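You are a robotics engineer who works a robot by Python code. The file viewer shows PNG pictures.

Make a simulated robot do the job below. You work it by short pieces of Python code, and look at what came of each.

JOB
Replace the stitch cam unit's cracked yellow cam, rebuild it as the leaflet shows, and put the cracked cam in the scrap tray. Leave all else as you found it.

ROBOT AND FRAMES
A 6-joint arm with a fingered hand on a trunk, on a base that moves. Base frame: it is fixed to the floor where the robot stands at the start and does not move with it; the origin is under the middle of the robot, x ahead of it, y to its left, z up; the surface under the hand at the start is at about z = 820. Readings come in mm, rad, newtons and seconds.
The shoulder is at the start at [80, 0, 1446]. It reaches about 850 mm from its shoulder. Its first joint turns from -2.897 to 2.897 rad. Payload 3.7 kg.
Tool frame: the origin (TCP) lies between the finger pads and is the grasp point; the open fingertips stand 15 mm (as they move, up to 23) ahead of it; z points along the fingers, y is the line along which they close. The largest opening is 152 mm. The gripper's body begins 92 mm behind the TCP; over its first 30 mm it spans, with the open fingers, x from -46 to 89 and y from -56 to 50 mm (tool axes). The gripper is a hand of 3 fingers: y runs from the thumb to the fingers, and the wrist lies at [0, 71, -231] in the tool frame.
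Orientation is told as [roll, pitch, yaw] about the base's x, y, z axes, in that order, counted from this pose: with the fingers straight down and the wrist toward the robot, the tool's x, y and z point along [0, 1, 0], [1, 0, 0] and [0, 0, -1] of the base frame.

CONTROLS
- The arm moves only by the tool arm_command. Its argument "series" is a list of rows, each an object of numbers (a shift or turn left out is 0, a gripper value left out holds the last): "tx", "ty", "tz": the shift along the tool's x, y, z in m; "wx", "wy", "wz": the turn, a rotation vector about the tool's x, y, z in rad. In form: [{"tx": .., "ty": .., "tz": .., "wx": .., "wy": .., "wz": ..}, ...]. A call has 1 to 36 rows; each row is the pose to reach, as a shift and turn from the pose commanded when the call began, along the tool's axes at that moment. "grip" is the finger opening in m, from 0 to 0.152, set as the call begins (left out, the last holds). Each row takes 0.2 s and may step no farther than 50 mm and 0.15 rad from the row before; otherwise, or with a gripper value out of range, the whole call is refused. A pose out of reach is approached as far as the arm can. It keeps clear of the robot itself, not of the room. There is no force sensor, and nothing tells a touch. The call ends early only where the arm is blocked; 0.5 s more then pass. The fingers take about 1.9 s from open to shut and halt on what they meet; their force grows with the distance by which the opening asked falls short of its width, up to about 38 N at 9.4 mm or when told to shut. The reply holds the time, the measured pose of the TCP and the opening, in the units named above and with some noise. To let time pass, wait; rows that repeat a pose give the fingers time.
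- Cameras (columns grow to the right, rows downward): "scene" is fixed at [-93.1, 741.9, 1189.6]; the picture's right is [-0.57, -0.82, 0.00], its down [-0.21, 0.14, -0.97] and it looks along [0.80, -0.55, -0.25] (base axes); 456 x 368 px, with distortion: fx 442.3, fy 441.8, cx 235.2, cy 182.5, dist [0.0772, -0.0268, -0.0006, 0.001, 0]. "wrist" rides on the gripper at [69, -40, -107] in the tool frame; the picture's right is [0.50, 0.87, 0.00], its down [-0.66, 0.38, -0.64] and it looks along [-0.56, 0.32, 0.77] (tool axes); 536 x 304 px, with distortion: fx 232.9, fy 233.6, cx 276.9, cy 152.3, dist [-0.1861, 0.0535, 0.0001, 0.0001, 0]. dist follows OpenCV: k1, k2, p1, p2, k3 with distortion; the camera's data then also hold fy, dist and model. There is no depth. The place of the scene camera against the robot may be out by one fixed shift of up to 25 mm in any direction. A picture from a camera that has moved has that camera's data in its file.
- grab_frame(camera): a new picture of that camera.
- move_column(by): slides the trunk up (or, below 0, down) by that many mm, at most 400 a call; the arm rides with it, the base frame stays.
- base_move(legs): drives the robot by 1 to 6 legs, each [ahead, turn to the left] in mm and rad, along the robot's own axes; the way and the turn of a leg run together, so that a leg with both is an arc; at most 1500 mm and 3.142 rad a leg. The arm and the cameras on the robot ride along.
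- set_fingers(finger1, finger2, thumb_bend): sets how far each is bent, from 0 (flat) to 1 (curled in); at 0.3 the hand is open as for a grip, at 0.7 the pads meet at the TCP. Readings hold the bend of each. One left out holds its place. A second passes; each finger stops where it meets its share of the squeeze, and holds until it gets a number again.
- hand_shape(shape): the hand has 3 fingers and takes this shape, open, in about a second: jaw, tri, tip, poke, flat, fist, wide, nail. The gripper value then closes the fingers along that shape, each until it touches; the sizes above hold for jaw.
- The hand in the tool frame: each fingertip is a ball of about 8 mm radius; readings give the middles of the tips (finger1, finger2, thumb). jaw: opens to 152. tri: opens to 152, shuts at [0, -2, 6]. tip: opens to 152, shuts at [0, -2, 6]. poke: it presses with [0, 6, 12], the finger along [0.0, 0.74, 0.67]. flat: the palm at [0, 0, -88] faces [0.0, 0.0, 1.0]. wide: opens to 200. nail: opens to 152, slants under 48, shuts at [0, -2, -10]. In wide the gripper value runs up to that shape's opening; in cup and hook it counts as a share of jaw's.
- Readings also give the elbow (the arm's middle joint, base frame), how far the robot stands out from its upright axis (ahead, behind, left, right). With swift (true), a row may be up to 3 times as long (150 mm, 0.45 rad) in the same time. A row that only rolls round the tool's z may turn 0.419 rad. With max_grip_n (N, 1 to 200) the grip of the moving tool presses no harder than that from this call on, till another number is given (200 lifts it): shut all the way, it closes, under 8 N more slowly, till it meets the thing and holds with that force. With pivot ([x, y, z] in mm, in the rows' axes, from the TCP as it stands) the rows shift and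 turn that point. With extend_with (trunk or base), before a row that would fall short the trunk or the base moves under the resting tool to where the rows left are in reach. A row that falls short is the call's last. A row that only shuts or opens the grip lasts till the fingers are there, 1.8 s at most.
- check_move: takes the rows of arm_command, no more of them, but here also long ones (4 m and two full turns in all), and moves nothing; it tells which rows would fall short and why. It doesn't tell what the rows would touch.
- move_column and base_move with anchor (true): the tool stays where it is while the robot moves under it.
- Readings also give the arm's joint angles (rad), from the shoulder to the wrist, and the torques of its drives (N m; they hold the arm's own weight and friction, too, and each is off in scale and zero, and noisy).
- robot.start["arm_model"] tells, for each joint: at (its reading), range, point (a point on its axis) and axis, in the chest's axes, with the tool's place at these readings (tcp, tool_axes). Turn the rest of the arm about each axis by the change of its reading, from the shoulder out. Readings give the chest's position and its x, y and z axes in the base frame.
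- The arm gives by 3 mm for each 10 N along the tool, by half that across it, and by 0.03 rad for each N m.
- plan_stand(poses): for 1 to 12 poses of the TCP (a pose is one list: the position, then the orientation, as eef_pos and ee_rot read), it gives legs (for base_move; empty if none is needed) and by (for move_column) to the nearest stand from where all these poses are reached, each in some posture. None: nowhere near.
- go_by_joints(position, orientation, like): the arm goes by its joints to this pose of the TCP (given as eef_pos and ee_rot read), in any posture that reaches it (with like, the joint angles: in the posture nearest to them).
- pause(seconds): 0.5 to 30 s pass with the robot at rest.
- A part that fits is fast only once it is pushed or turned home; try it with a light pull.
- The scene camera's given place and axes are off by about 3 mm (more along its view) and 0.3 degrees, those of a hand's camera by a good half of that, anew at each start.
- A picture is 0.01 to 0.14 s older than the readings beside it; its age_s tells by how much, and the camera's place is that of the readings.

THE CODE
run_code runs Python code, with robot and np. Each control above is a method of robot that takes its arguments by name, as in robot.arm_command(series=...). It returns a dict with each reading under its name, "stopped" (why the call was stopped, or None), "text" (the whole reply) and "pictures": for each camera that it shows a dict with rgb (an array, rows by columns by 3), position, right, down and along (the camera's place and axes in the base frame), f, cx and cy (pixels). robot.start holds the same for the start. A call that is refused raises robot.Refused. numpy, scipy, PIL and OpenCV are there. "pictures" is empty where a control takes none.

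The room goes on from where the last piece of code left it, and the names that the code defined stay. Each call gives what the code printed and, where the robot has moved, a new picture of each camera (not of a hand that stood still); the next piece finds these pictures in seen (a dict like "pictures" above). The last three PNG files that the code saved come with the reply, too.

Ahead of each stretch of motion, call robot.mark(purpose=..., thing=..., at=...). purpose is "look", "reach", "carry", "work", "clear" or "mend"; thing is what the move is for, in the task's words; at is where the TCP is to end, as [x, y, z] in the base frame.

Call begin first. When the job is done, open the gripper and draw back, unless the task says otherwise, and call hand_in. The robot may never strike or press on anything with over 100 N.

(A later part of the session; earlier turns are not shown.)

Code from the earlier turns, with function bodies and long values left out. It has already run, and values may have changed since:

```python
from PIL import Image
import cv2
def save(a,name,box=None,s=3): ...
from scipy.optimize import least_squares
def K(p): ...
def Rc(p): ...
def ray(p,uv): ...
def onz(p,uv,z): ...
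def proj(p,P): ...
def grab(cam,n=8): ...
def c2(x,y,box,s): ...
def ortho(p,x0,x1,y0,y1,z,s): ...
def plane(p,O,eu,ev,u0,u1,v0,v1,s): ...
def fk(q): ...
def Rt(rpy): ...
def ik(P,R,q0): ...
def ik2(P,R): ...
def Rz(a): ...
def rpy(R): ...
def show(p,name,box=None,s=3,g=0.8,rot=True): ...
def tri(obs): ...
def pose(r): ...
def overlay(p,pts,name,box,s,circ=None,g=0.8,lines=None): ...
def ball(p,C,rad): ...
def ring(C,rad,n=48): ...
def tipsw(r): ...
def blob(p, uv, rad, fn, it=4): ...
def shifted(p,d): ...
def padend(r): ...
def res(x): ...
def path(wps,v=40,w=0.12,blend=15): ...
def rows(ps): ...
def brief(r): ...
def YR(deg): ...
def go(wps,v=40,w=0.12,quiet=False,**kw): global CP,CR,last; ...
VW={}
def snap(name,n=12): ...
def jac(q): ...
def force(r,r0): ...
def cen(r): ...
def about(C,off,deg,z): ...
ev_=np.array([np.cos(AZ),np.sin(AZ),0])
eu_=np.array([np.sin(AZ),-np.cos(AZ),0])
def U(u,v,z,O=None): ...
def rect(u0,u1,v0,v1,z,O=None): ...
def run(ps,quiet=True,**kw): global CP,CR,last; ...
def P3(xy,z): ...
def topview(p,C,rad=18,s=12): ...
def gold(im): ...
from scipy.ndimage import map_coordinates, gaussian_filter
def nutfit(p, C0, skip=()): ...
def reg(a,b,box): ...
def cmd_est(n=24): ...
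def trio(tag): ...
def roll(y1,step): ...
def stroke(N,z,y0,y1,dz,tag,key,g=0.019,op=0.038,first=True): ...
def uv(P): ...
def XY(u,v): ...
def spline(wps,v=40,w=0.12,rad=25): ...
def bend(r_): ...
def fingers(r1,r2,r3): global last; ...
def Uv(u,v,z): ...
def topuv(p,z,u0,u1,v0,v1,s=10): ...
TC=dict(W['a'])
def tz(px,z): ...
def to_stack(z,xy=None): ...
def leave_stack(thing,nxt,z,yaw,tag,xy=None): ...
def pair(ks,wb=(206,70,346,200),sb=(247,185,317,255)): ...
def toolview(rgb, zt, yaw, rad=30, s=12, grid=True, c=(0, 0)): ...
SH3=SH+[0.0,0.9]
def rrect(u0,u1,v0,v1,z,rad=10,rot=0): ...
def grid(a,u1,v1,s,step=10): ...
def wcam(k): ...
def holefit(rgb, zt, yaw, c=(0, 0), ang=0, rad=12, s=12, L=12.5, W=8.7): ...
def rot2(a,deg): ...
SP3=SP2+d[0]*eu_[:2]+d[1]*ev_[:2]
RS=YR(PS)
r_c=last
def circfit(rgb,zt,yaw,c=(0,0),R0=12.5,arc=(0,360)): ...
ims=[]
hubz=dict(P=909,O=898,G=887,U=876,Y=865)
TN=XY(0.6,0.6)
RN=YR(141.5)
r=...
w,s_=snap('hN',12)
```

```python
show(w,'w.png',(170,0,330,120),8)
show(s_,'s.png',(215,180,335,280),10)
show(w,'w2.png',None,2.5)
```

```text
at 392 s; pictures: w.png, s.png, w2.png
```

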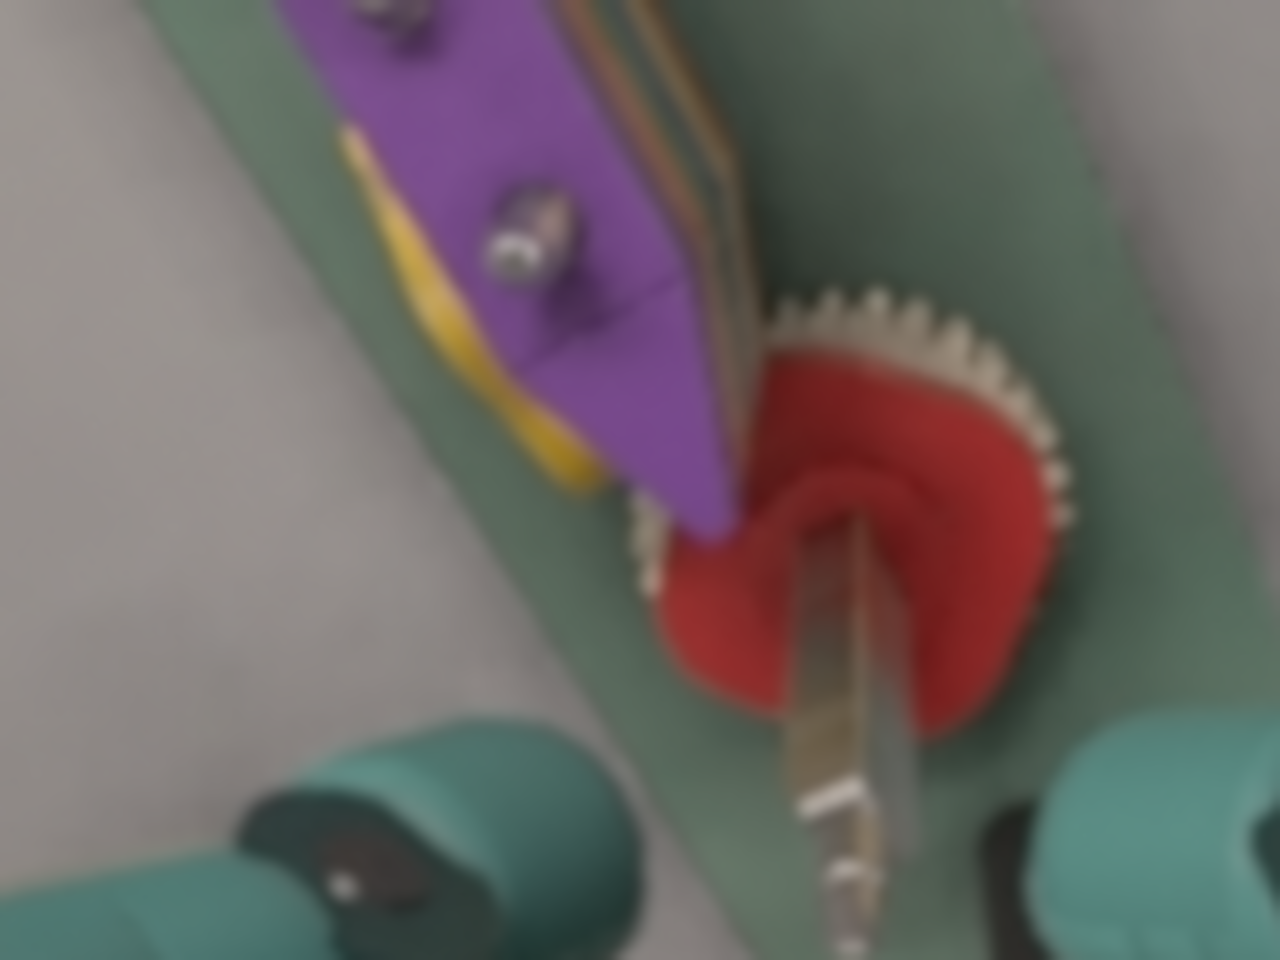

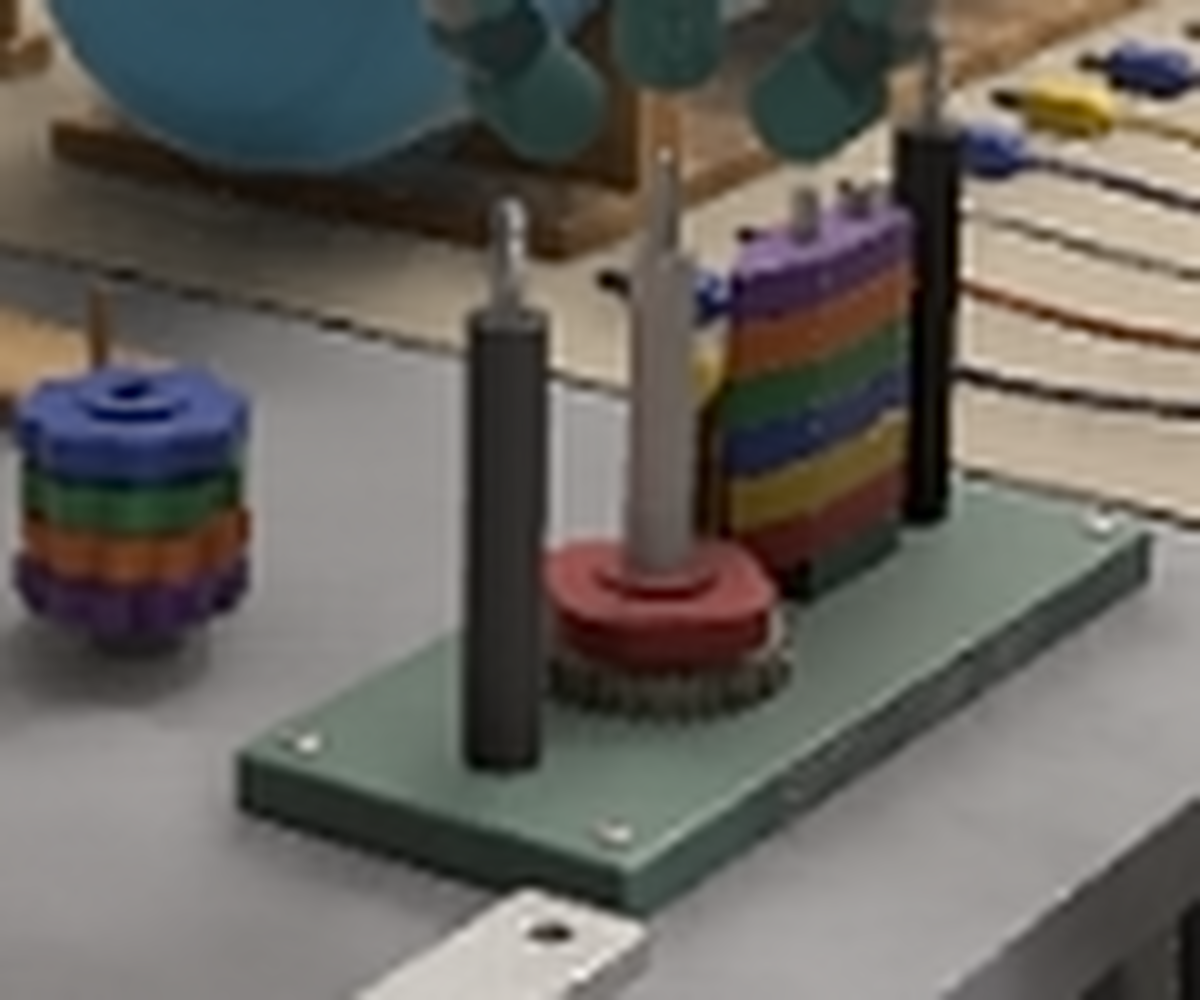

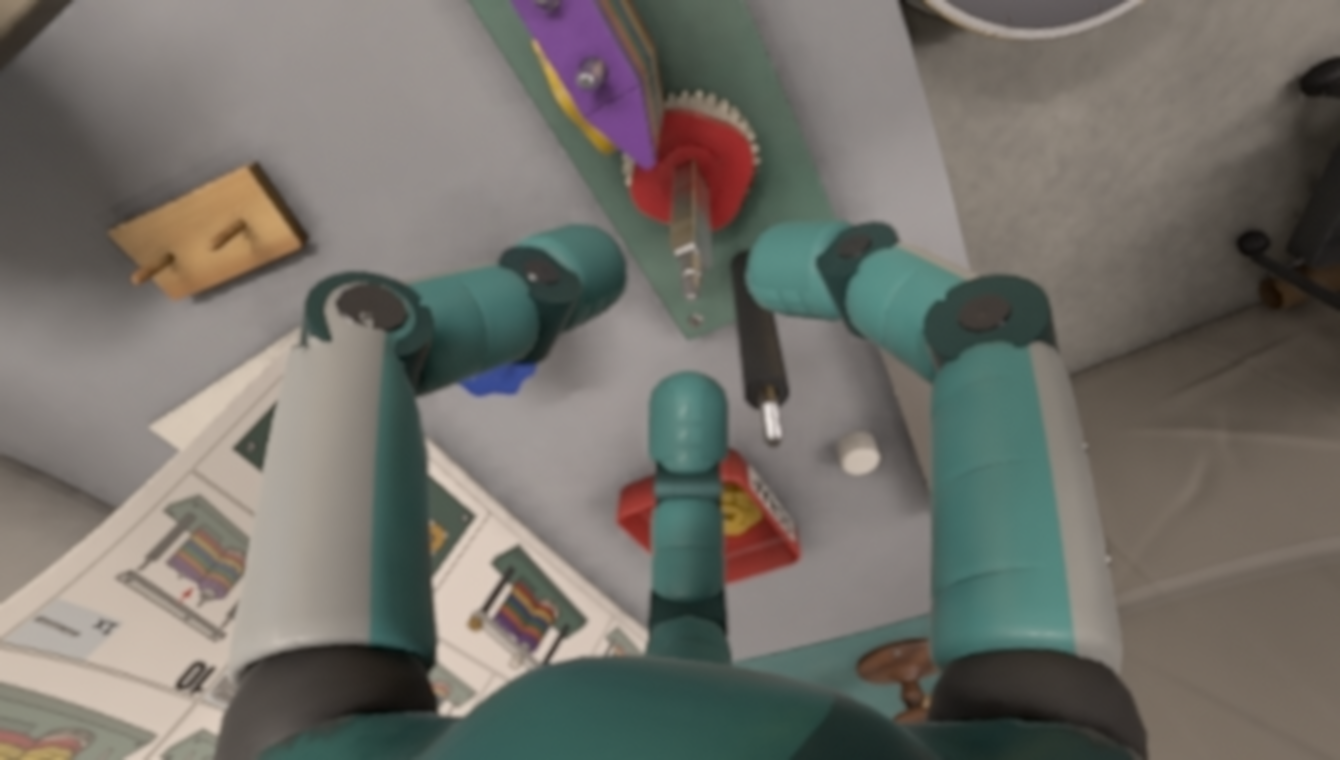

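```python
am=robot.start['arm_model'];print(am)
for yaw in (150,160,170,180,190,200):
    for (u,v,z) in [(90,-25,935),(80,-10,950)]:
        c=robot.check_move(series=rows([(P3(XY(u,v),z),YR(yaw))]))
        print(yaw,u,v,z,c.get('would fall short'))
q=wcam('hN')
a=topuv(q,906,-40,60,-110,40,8);save(grid(255*(np.clip(a,0,255)/255)**.7,60,40,8),'tv.png',None,1)
a=topuv(q,875,-40,60,-110,40,8);save(grid(255*(np.clip(a,0,255)/255)**.7,60,40,8),'tv2.png',None,1)
```

```text
{'at': [0.18413, 0.86394, 0.0, 0.45972, -0.13055, -2.0101, -0.19757], 'range': [[-2.86234, 2.86234], [-1.15192, 2.16421], [0.0, 0.0], [0.03491, 2.56563], [-2.86234, 2.86234], [-2.00713, 0.95993], [-3.00197, 3.00197]], 'point': [[79.9, 0.1, 98.3], [79.9, 0.0, 0.1], [156.5, -14.2, -66.4], [357.5, -51.7, -194.9], [428.9, -65.0, -249.4], [598.5, -96.6, -292.9], [553.5, -96.6, -346.6]], 'axis': [[0.0, 0.0, -1.0], [-0.1831, -0.9831, 0.0], [0.0, 0.0, 0.0], [-0.1831, -0.9831, 0.0], [0.9532, -0.1776, -0.2446], [-0.1503, -0.9806, 0.1262], [-0.6427, -0.0001, -0.7661]], 'slides': [False, False, False, False, False, False, False], 'tcp': [527.8, -96.6, -523.5], 'tool_axes': [[-0.0001, 1.0, 0.0], [1.0, 0.0001, 0.0001], [0.0001, 0.0, -1.0]]}
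150 90 -25 935 None
150 80 -10 950 None
160 90 -25 935 None
160 80 -10 950 None
170 90 -25 935 None
170 80 -10 950 None
180 90 -25 935 None
180 80 -10 950 None
190 90 -25 935 None
190 80 -10 950 None
200 90 -25 935 row 1 (row 1: joint 6 at its end (1 is at the shoulder); short by 13.0 mm and 0.157 rad; no clear posture reaches the last pose from here; it does with the tool turned by [0.471, -0.227, 0.0] rad about the base axes; with extend_with the robot looks for a place from which the rows are in reach)
200 80 -10 950 row 1 (row 1: joint 6 at its end (1 is at the shoulder); short by 10.0 mm and 0.14 rad; no clear posture reaches the last pose from here; with extend_with the robot looks for a place from which the rows are in reach)
at 392 s; pictures: scene, wrist, tv.png, tv2.png
```

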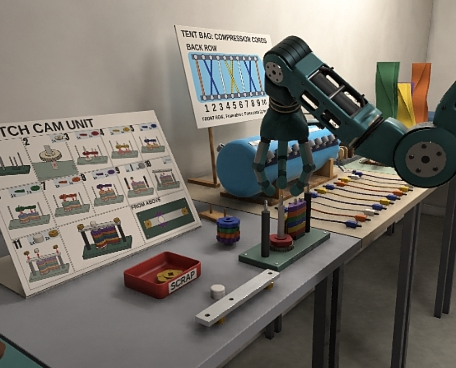

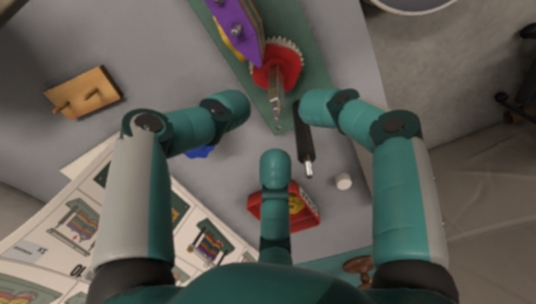

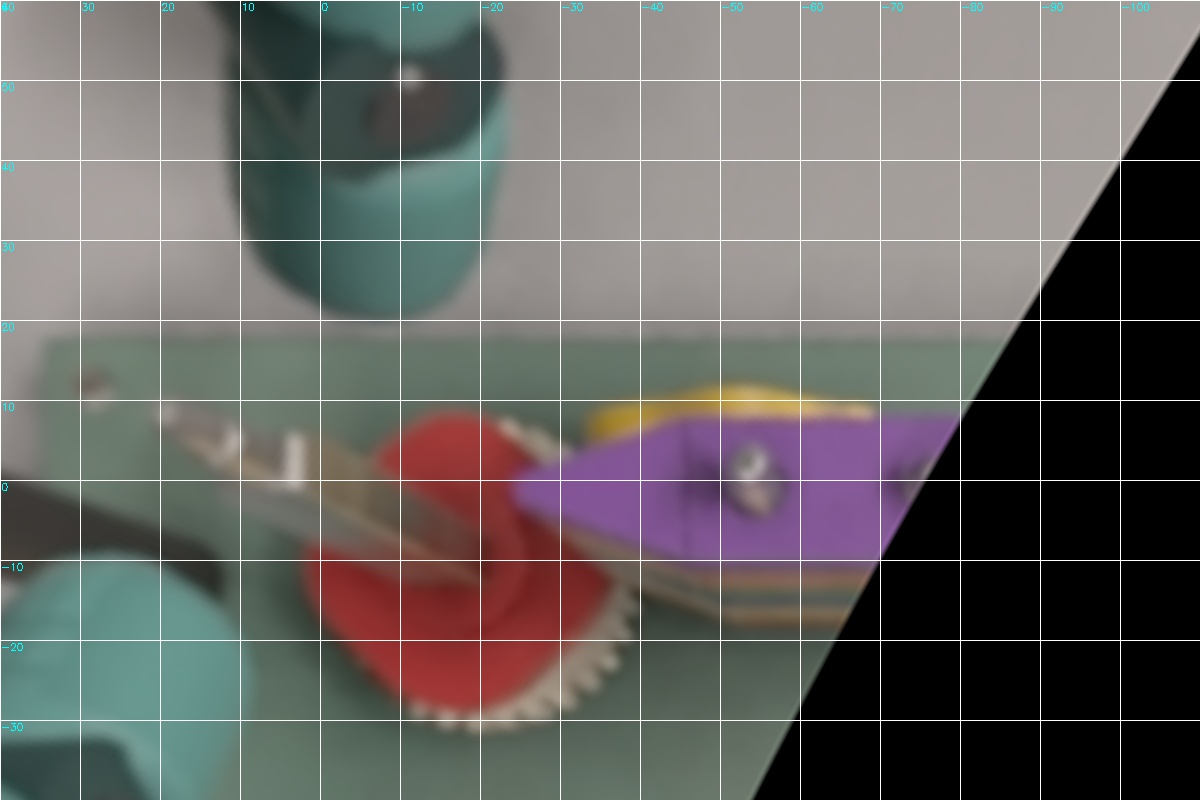

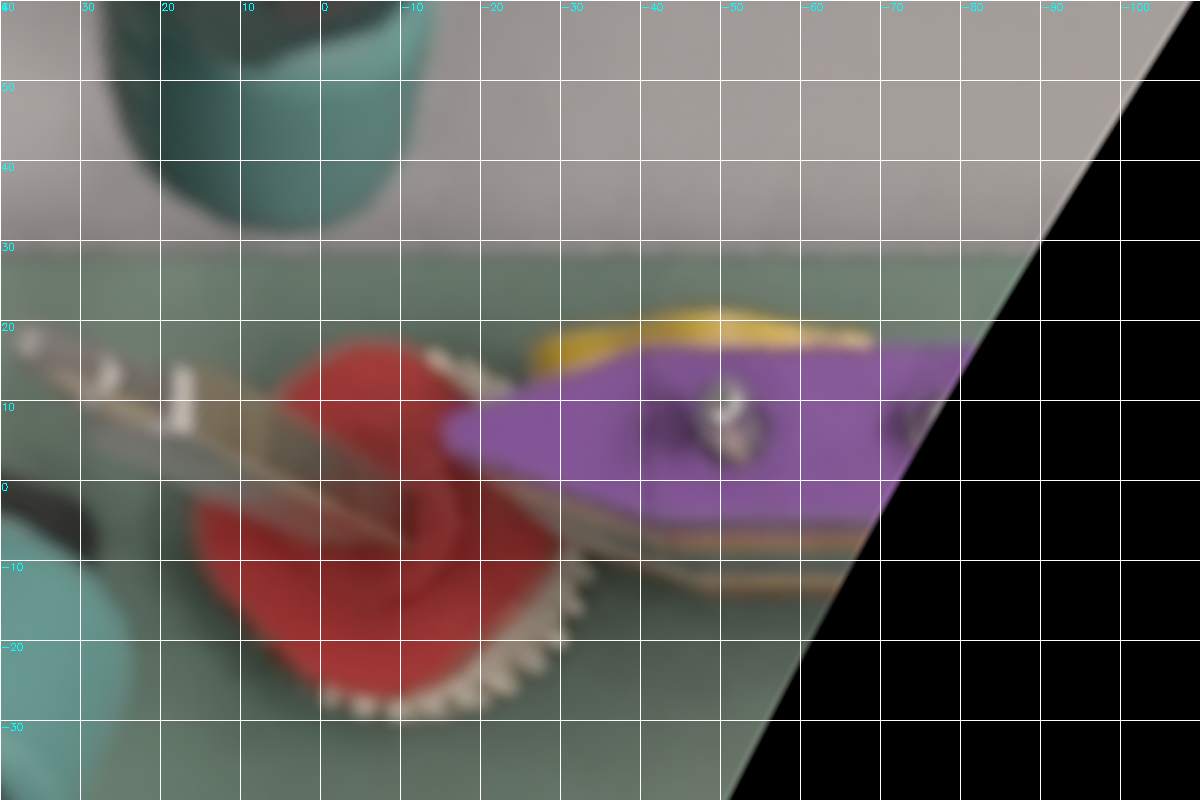

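```python
L1=P3(XY(84,-14),938)
robot.mark(purpose='mend',thing='new yellow cam',at=L1.tolist())
r=run(spline([(P3(XY(40,-5),966),YR(160),25),(L1,YR(182),25)],w=0.14),quiet=False,grip=0.06)
w,s_=snap('lk1',16)
show(w,'w.png',(280,0,440,120),8)
show(s_,'s.png',(215,180,335,280),10)
show(w,'w2.png',None,2.5)
```

```text
t 393.5 stop None eef [646.9, 207.1, 936.9] err [-0.13 -0.11 -1.1 ] rot [0.005, -0.003, -3.107] w 59.7 
  tips [[32.5, 18.3, 5.9], [-33.8, 18.5, 5.3], [-0.5, -39.1, 5.3]] 
  tq [-0.96, 17.5, 0.44, 6.36, -0.06, 0.78, -0.16] q [-0.089, 0.499, 0.0, 1.576, -0.232, -1.415, -2.829]
at 393 s; pictures: scene, wrist, w.png, s.png, w2.png
```

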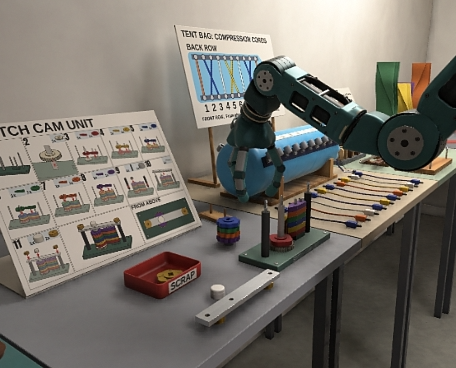

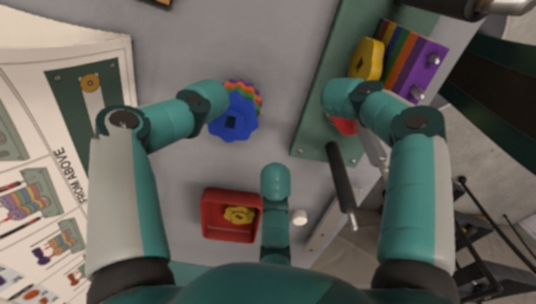

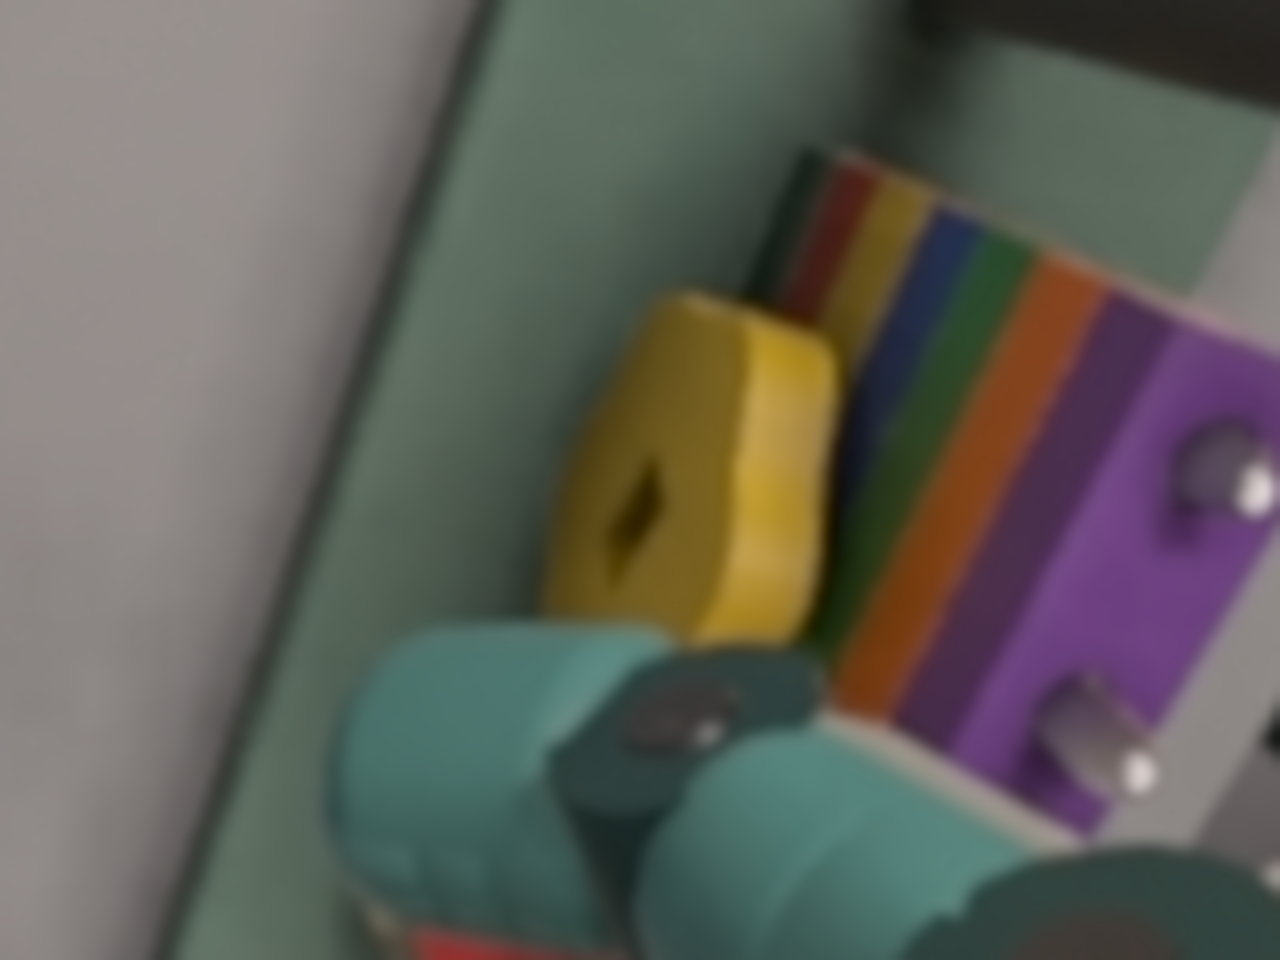

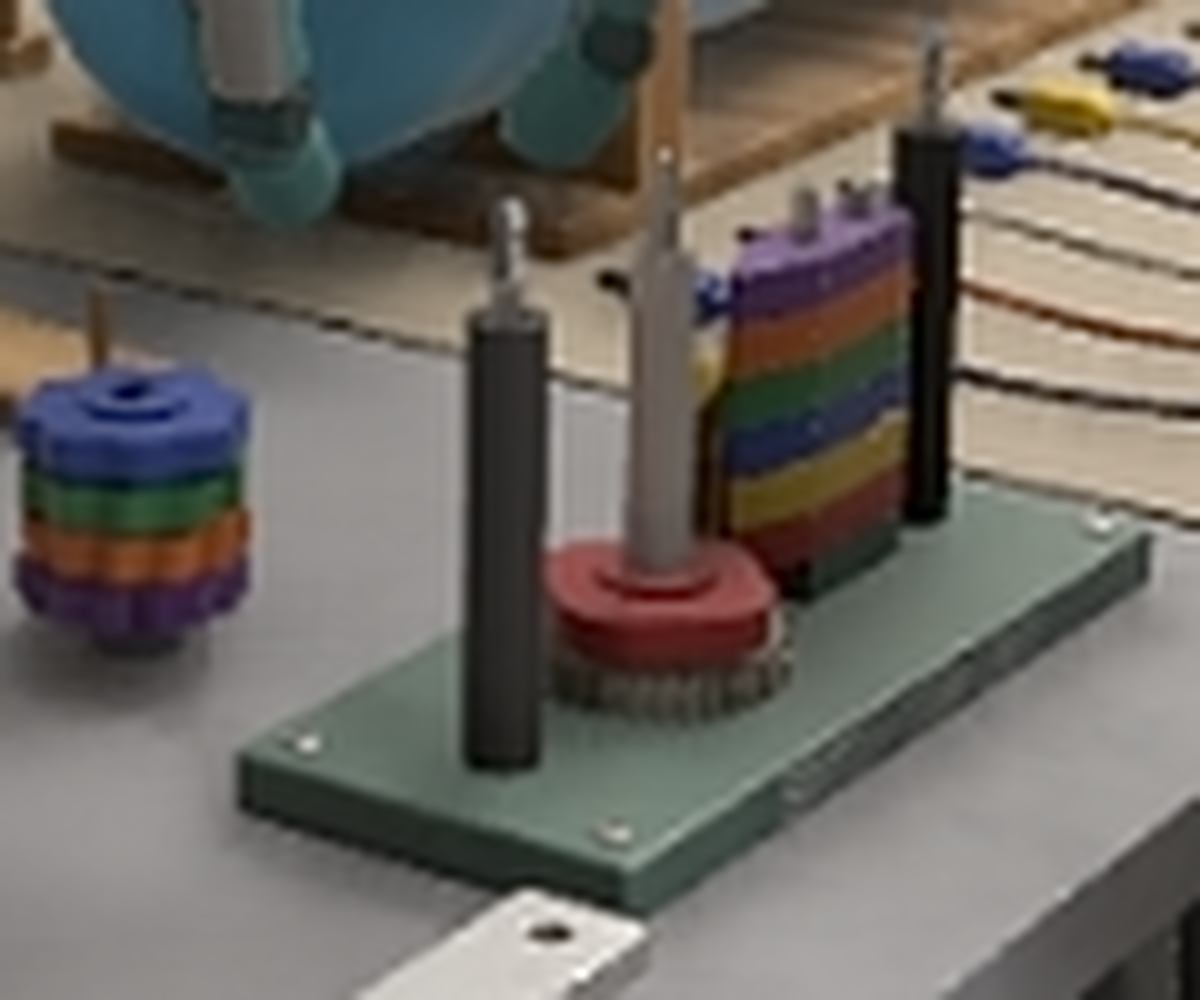

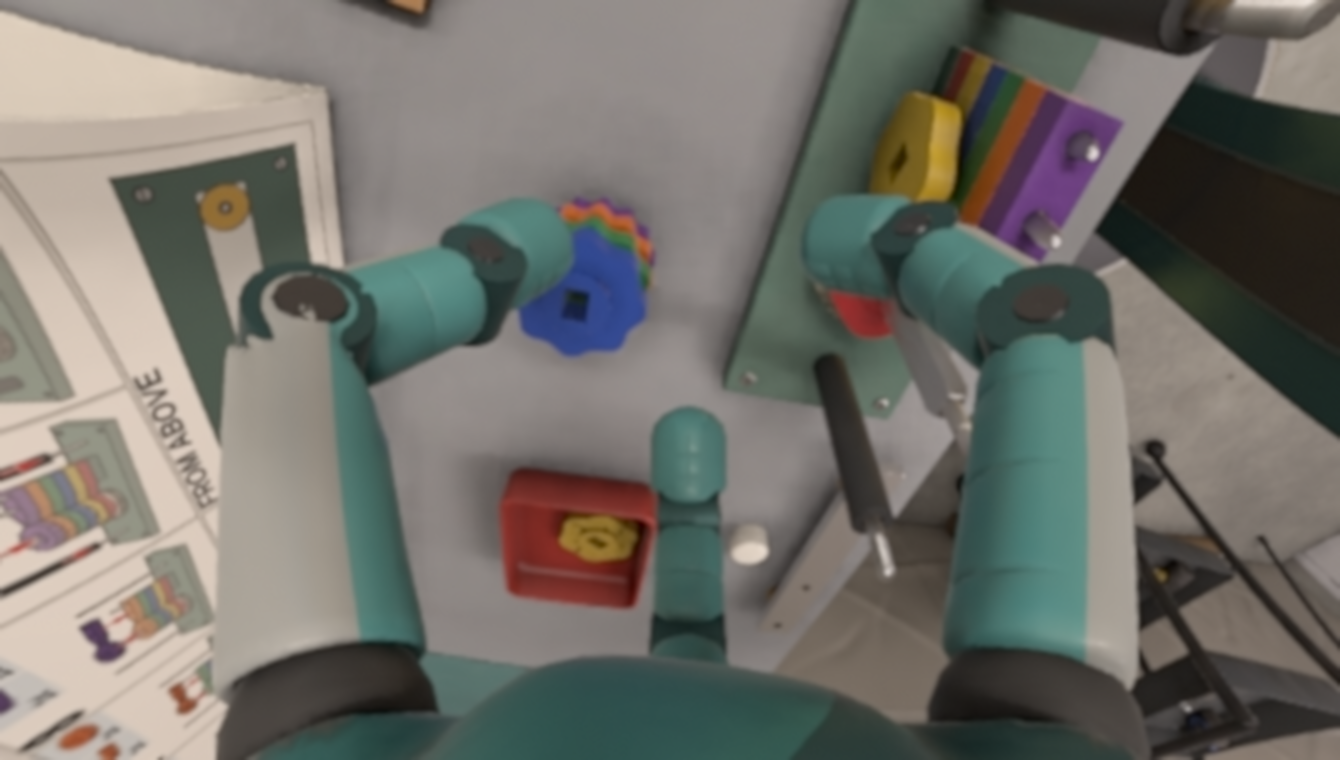

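```python
def cam_outline(n=120):
    th=np.linspace(0,2*np.pi,n);rr=23.9+1.35*np.cos(6*th);return rr*np.cos(th),rr*np.sin(th)
def stand_model(u,v,yaw,tilt,roll=0,zc=853.0):
    # outer (flat) face centre at (u,v,zc); normal n toward +u
    a=np.radians(yaw);n=np.cos(a)*eu_+np.sin(a)*ev_;t=-np.sin(a)*eu_+np.cos(a)*ev_;up=np.array([0,0,1.]);b=np.radians(tilt)
    n2=np.cos(b)*n-np.sin(b)*up;up2=np.sin(b)*n+np.cos(b)*up
    c=np.r_[XY(u,v),zc];x,y=cam_outline()
    O=c+x[:,None]*t+y[:,None]*up2
    H=c+np.array([[6.25,4.35],[-6.25,4.35],[-6.25,-4.35],[6.25,-4.35],[6.25,4.35]])@np.array([t,up2])
    return [O,O-8*n2,H]
def draw(p,curves,box,s,name,g=0.7,cols=((0,255,255),(255,0,255),(255,255,255),(255,0,0),(0,255,0),(0,0,255))):
    a=255*(np.clip(p['rgb'],0,255)/255)**g;a=a[box[1]:box[3],box[0]:box[2]]
    a=np.clip(cv2.resize(a.astype(np.float32),None,fx=s,fy=s,interpolation=cv2.INTER_LANCZOS4),0,255).astype(np.uint8).copy()
    for i,c in enumerate(curves):
        q=(proj(p,c)-np.array(box[:2])+0.5)*s-0.5
        cv2.polylines(a,[np.round(q*16).astype(np.int32)],False,cols[i%len(cols)],1,cv2.LINE_AA,4)
    if name: Image.fromarray(a).save(name)
    return a
def UVZ(l): return np.array([np.r_[XY(a,b),c] for a,b,c in l])
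q=wcam('lk1');q0=wcam('hN')
lev=[UVZ([(0,-25,906),(9,-45,906),(9,-88,906),(-9,-88,906),(-9,-45,906),(0,-25,906)]),UVZ([(9,-45,830.5),(9,-88,830.5),(9,-88,906)]),UVZ([(45,84,830.5),(45,-136,830.5)])]
M=stand_model(20,-47,0,0)
draw(q,M+lev,(300,0,460,120),8,'w.png')
draw(q0,M+lev,(180,0,320,110),8,'w2.png')
draw(VW['lk1']['s'],M+lev,(255,185,335,270),12,'s.png');
```

```text
at 393 s; pictures: w.png, w2.png, s.png
```

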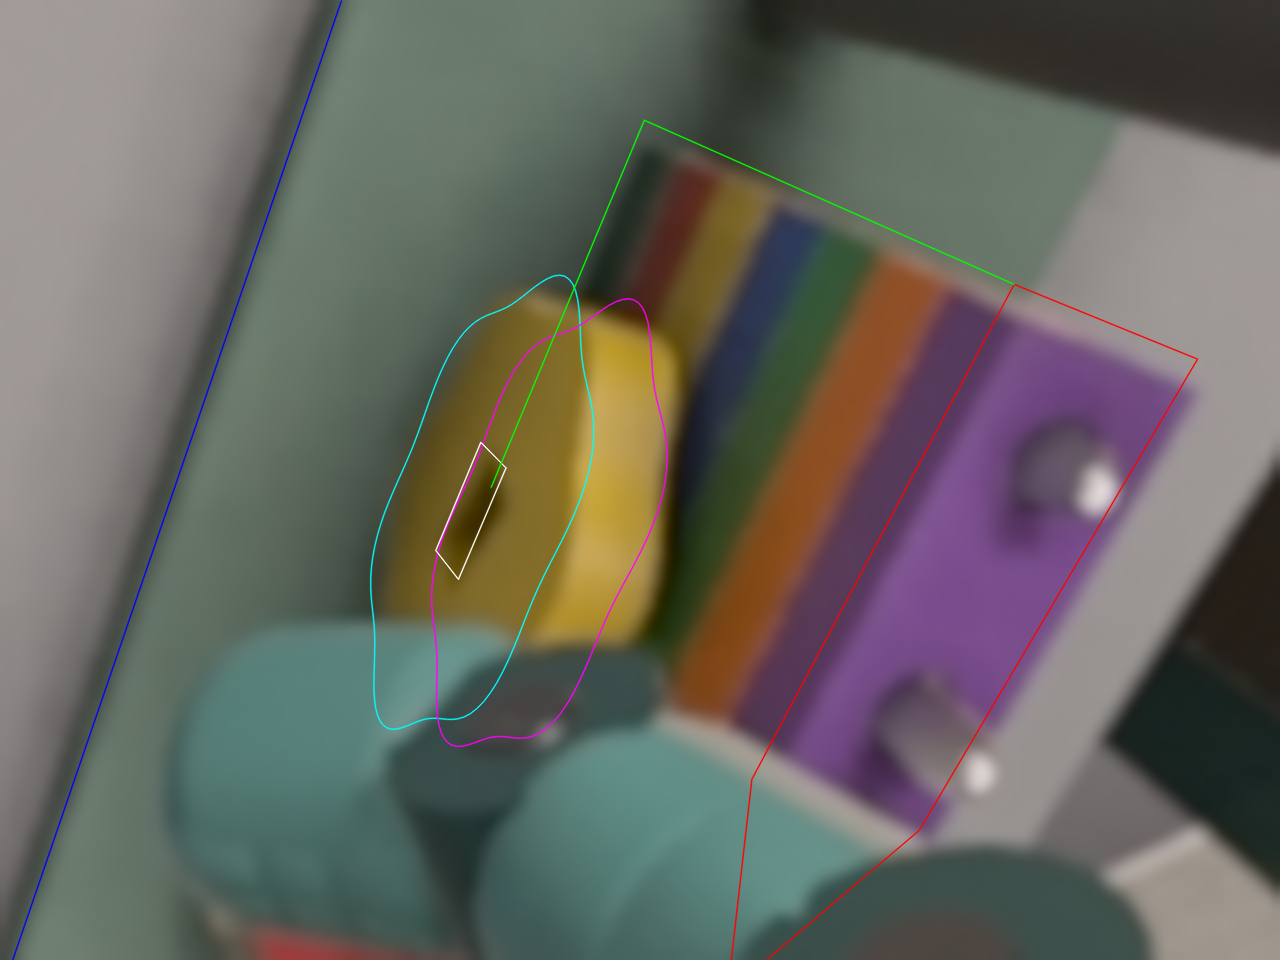

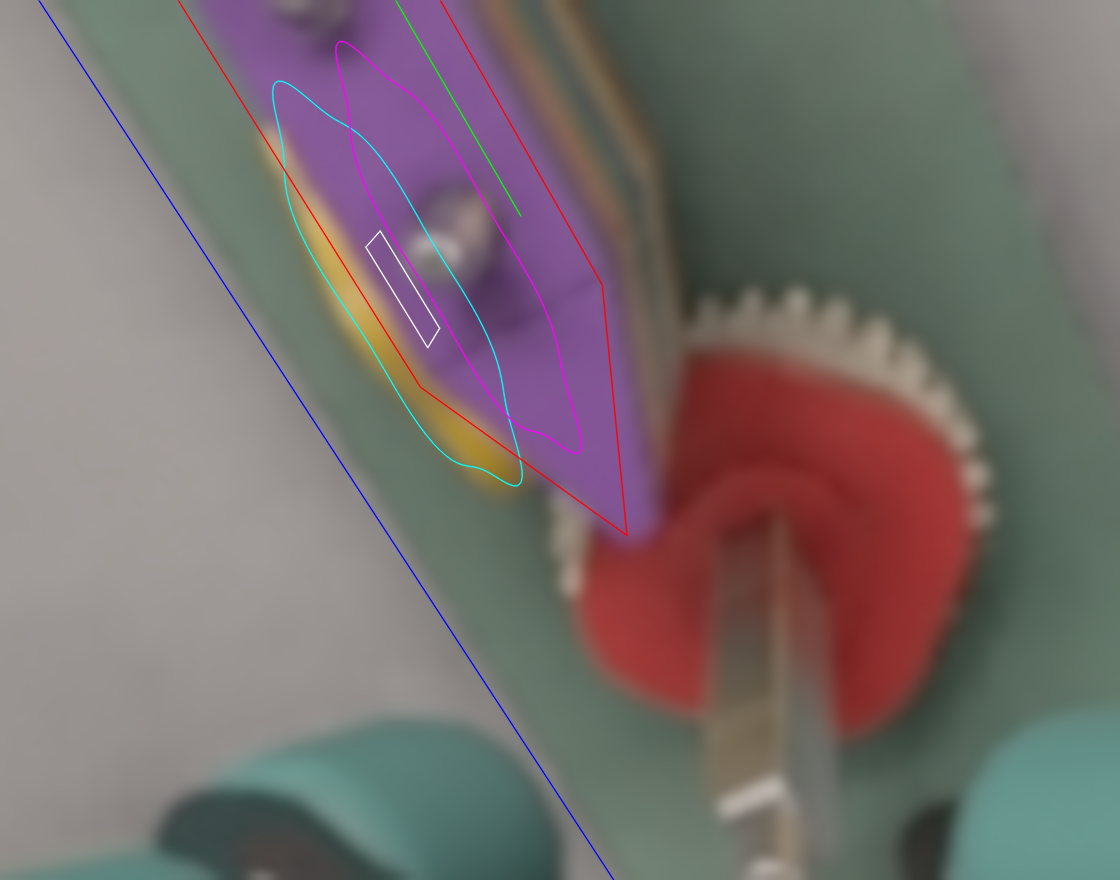

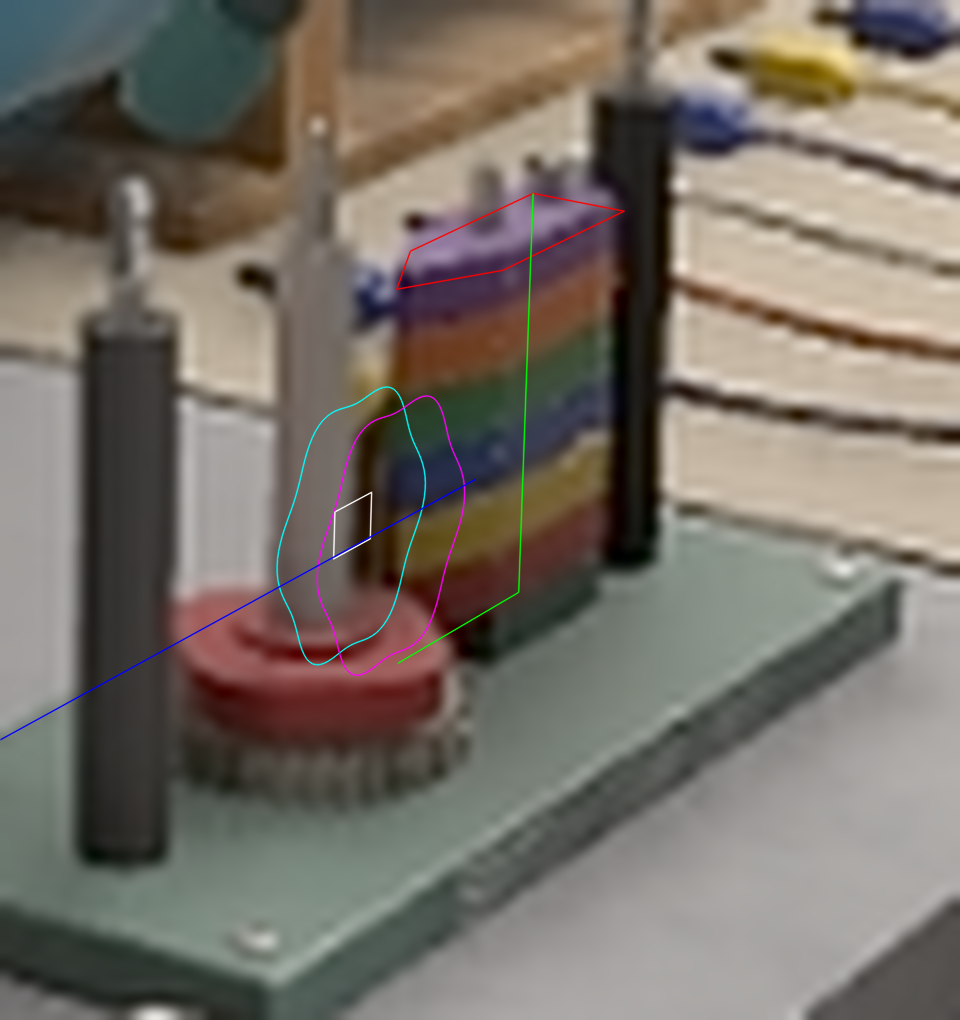

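```python
def stand_model(u,v,yaw,tilt,roll=0,zc=853.0):
    a=np.radians(yaw);n=np.cos(a)*eu_+np.sin(a)*ev_;t=-np.sin(a)*eu_+np.cos(a)*ev_;up=np.array([0,0,1.]);b=np.radians(tilt)
    n2=np.cos(b)*n-np.sin(b)*up;up2=np.sin(b)*n+np.cos(b)*up
    g=np.radians(roll);t,up2=np.cos(g)*t+np.sin(g)*up2,-np.sin(g)*t+np.cos(g)*up2
    c=np.r_[XY(u,v),zc];x,y=cam_outline(360)
    O=c+x[:,None]*t+y[:,None]*up2
    H=c+np.array([[6.25,4.35],[-6.25,4.35],[-6.25,-4.35],[6.25,-4.35],[6.25,4.35]])@np.array([t,up2])
    return [O,O-8*n2,H]
zp=lambda pts,o,s:(np.array(pts,float)+.5)/s-.5+np.array(o)
A1=zp([(380,610),(392,520),(430,420),(480,340),(520,293),(585,325),(587,400),(577,470),(560,580),(535,640)],(300,0),8)
B1=zp([(670,350),(678,400),(668,470),(662,560),(650,630)],(300,0),8)
C1=zp([(475,520)],(300,0),8)
A0=zp([(262,130),(290,215),(335,310),(400,385),(440,445),(495,490)],(180,0),8)+[-0.6,0.5]
def dmin(pts,curve): return np.linalg.norm(pts[:,None]-curve[None],axis=2).min(1)
def res(x):
    M=stand_model(*x)
    return np.r_[dmin(A1,proj(q,M[0])),dmin(B1,proj(q,M[1])),(proj(q,M[2][:4].mean(0)[None])-C1).ravel(),0.7*dmin(A0,proj(q0,M[0])),0.5*(min(M[0][:,2].min(),M[1][:,2].min())-830.5)]
for r0 in(-30,-15,15,30):
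    o=least_squares(res,[20,-47,0,0,r0,855],diff_step=1e-3,x_scale=[1,1,2,2,3,1]);print(o.x,o.cost)
    if r0==-30 or o.cost<best.cost: best=o
M=stand_model(*best.x)
for c in M[:2]:
    i=c[:,2].argmax();j=c[:,2].argmin();print('top',uv(c[i]),c[i,2],'bot',uv(c[j]),c[j,2])
draw(q,M,(300,0,460,120),8,'w.png')
draw(q0,M,(180,0,320,110),8,'w2.png')
draw(VW['lk1']['s'],M,(255,185,335,270),12,'s.png');
```

```text
[ 19.92 -46.52   2.    -0.12 -25.19 856.15] 6.05414931286589
[ 19.97 -46.57   2.2   -0.23 -20.34 856.3 ] 6.567613621923517
[ 19.93 -46.47   1.95  -0.11  35.84 856.19] 6.050780452788373
[ 19.95 -46.54   1.97  -0.13  34.99 856.21] 6.033085322133821
top [ 19.95 -47.92] 881.3996634372305 bot [ 19.96 -44.93] 831.0271644295274
top [ 11.95 -48.2 ] 881.3816324124355 bot [ 11.96 -45.2 ] 831.0091334047323
at 393 s; pictures: w.png, w2.png, s.png
```

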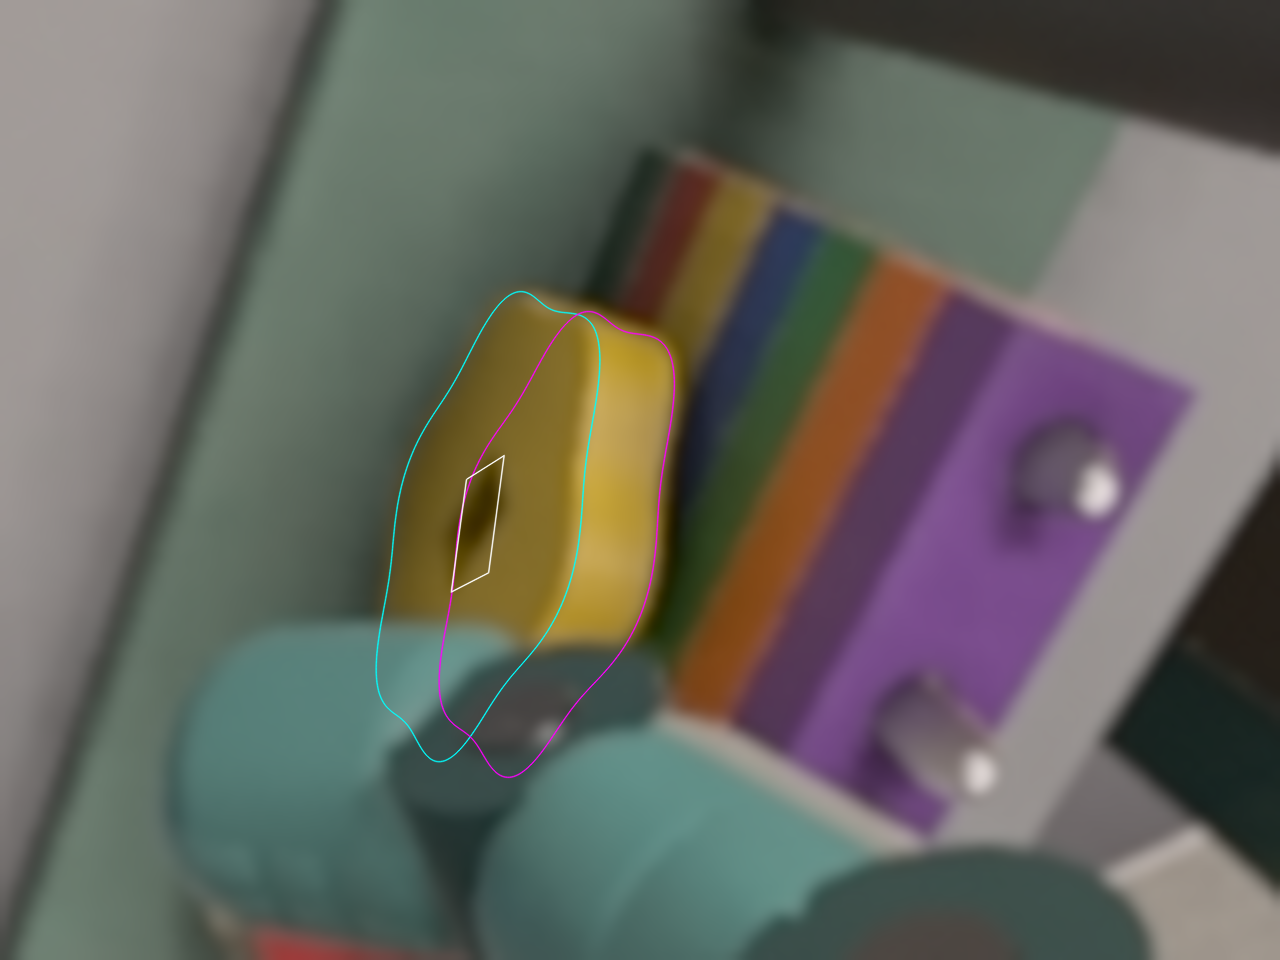

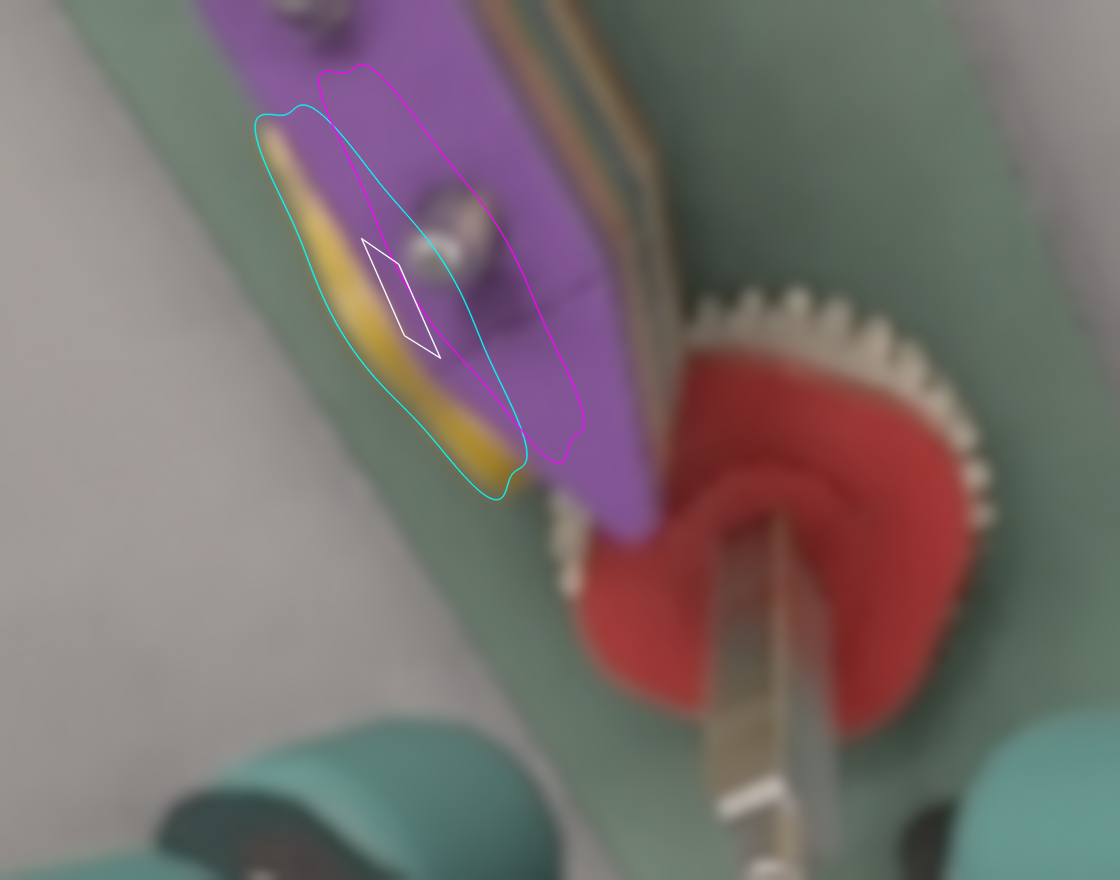

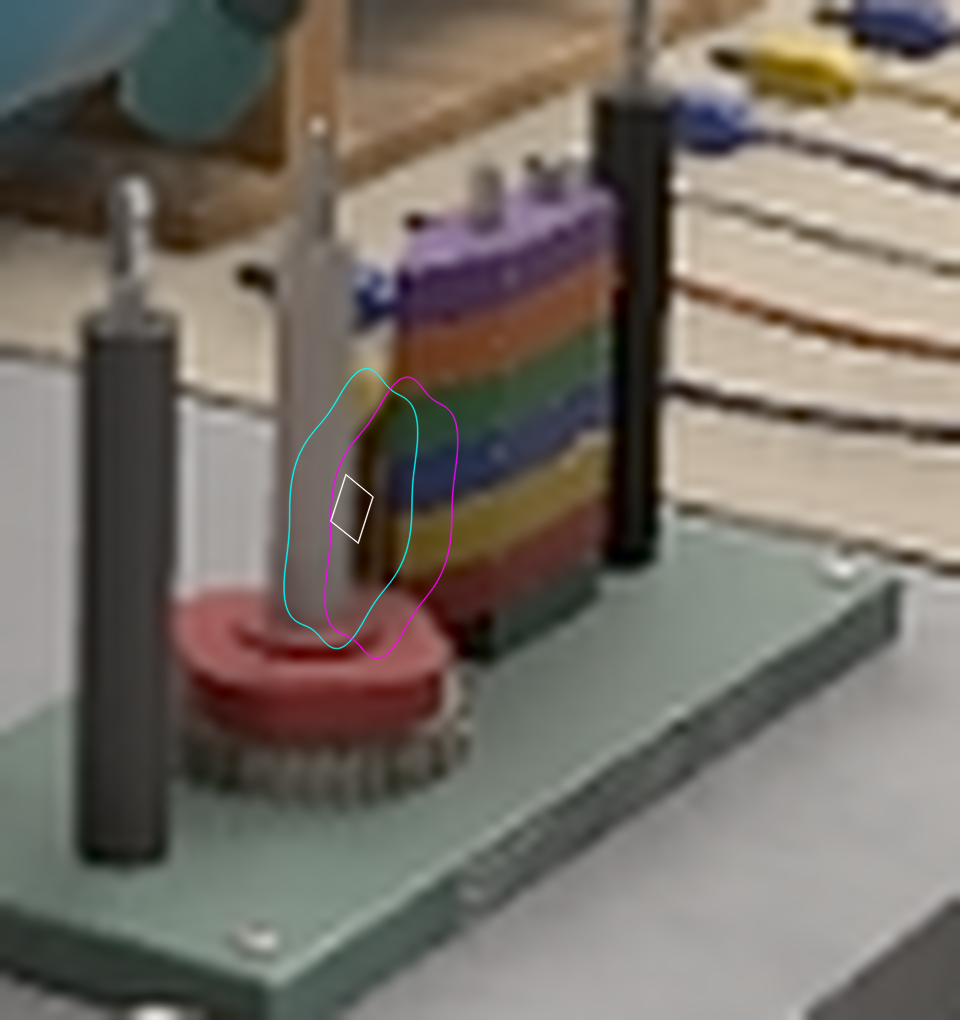

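```python
for yaw in (150,160,170,175,180,185,190):
    a=np.radians(yaw-180-18.75)
    for rc in (55,):
        P=P3(XY(21-rc*np.cos(a),-48-rc*np.sin(a)),898)
        c=robot.check_move(series=rows([(P+[0,0,70],YR(yaw)),(P,YR(yaw)),(P+20*eu_,YR(yaw))]))
        print(yaw,uv(P),c.get('would fall short'))
# sphere model of tips
def sph(p,c,rho,n=60):
    d=c-np.array(p['position']);L=np.linalg.norm(d);d/=L;a=np.cross(d,[0.3,.2,1]);a/=np.linalg.norm(a);b=np.cross(d,a)
    th=np.linspace(0,2*np.pi,n);k=rho*np.sqrt(1-(rho/L)**2)
    return c-d*rho**2/L+k*(np.cos(th)[:,None]*a+np.sin(th)[:,None]*b)
for key in ['lk1','aN2']:
    t=np.array(VW[key]['r']['fingertips']);T=dict(TC);T['rgb']=VW[key]['w']['rgb']
    cs=[]
    for x in t:
        e=x[:2]/np.linalg.norm(x[:2]);cs.append(sph(T,np.r_[x[:2]+1.7*e,7.2],10.6))
    draw(T,cs,(170,60,390,220),6,key+'.png')
```

```text
150 [-15.26  -6.65] None
160 [-21.89 -13.57] None
170 [-27.22 -21.55] None
175 [-29.34 -25.85] None
180 [-31.08 -30.32] None
185 [-32.42 -34.93] None
190 [-33.36 -39.63] row 1, 2, 3 (row 1: joint 6 at its end (1 is at the shoulder); short by 21.0 mm and 0.035 rad; the last pose is in reach with the trunk moved by 50.0 mm; with extend_with the robot looks for a place from which the rows are in reach)
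at 393 s; pictures: scene, wrist, lk1.png, aN2.png
```

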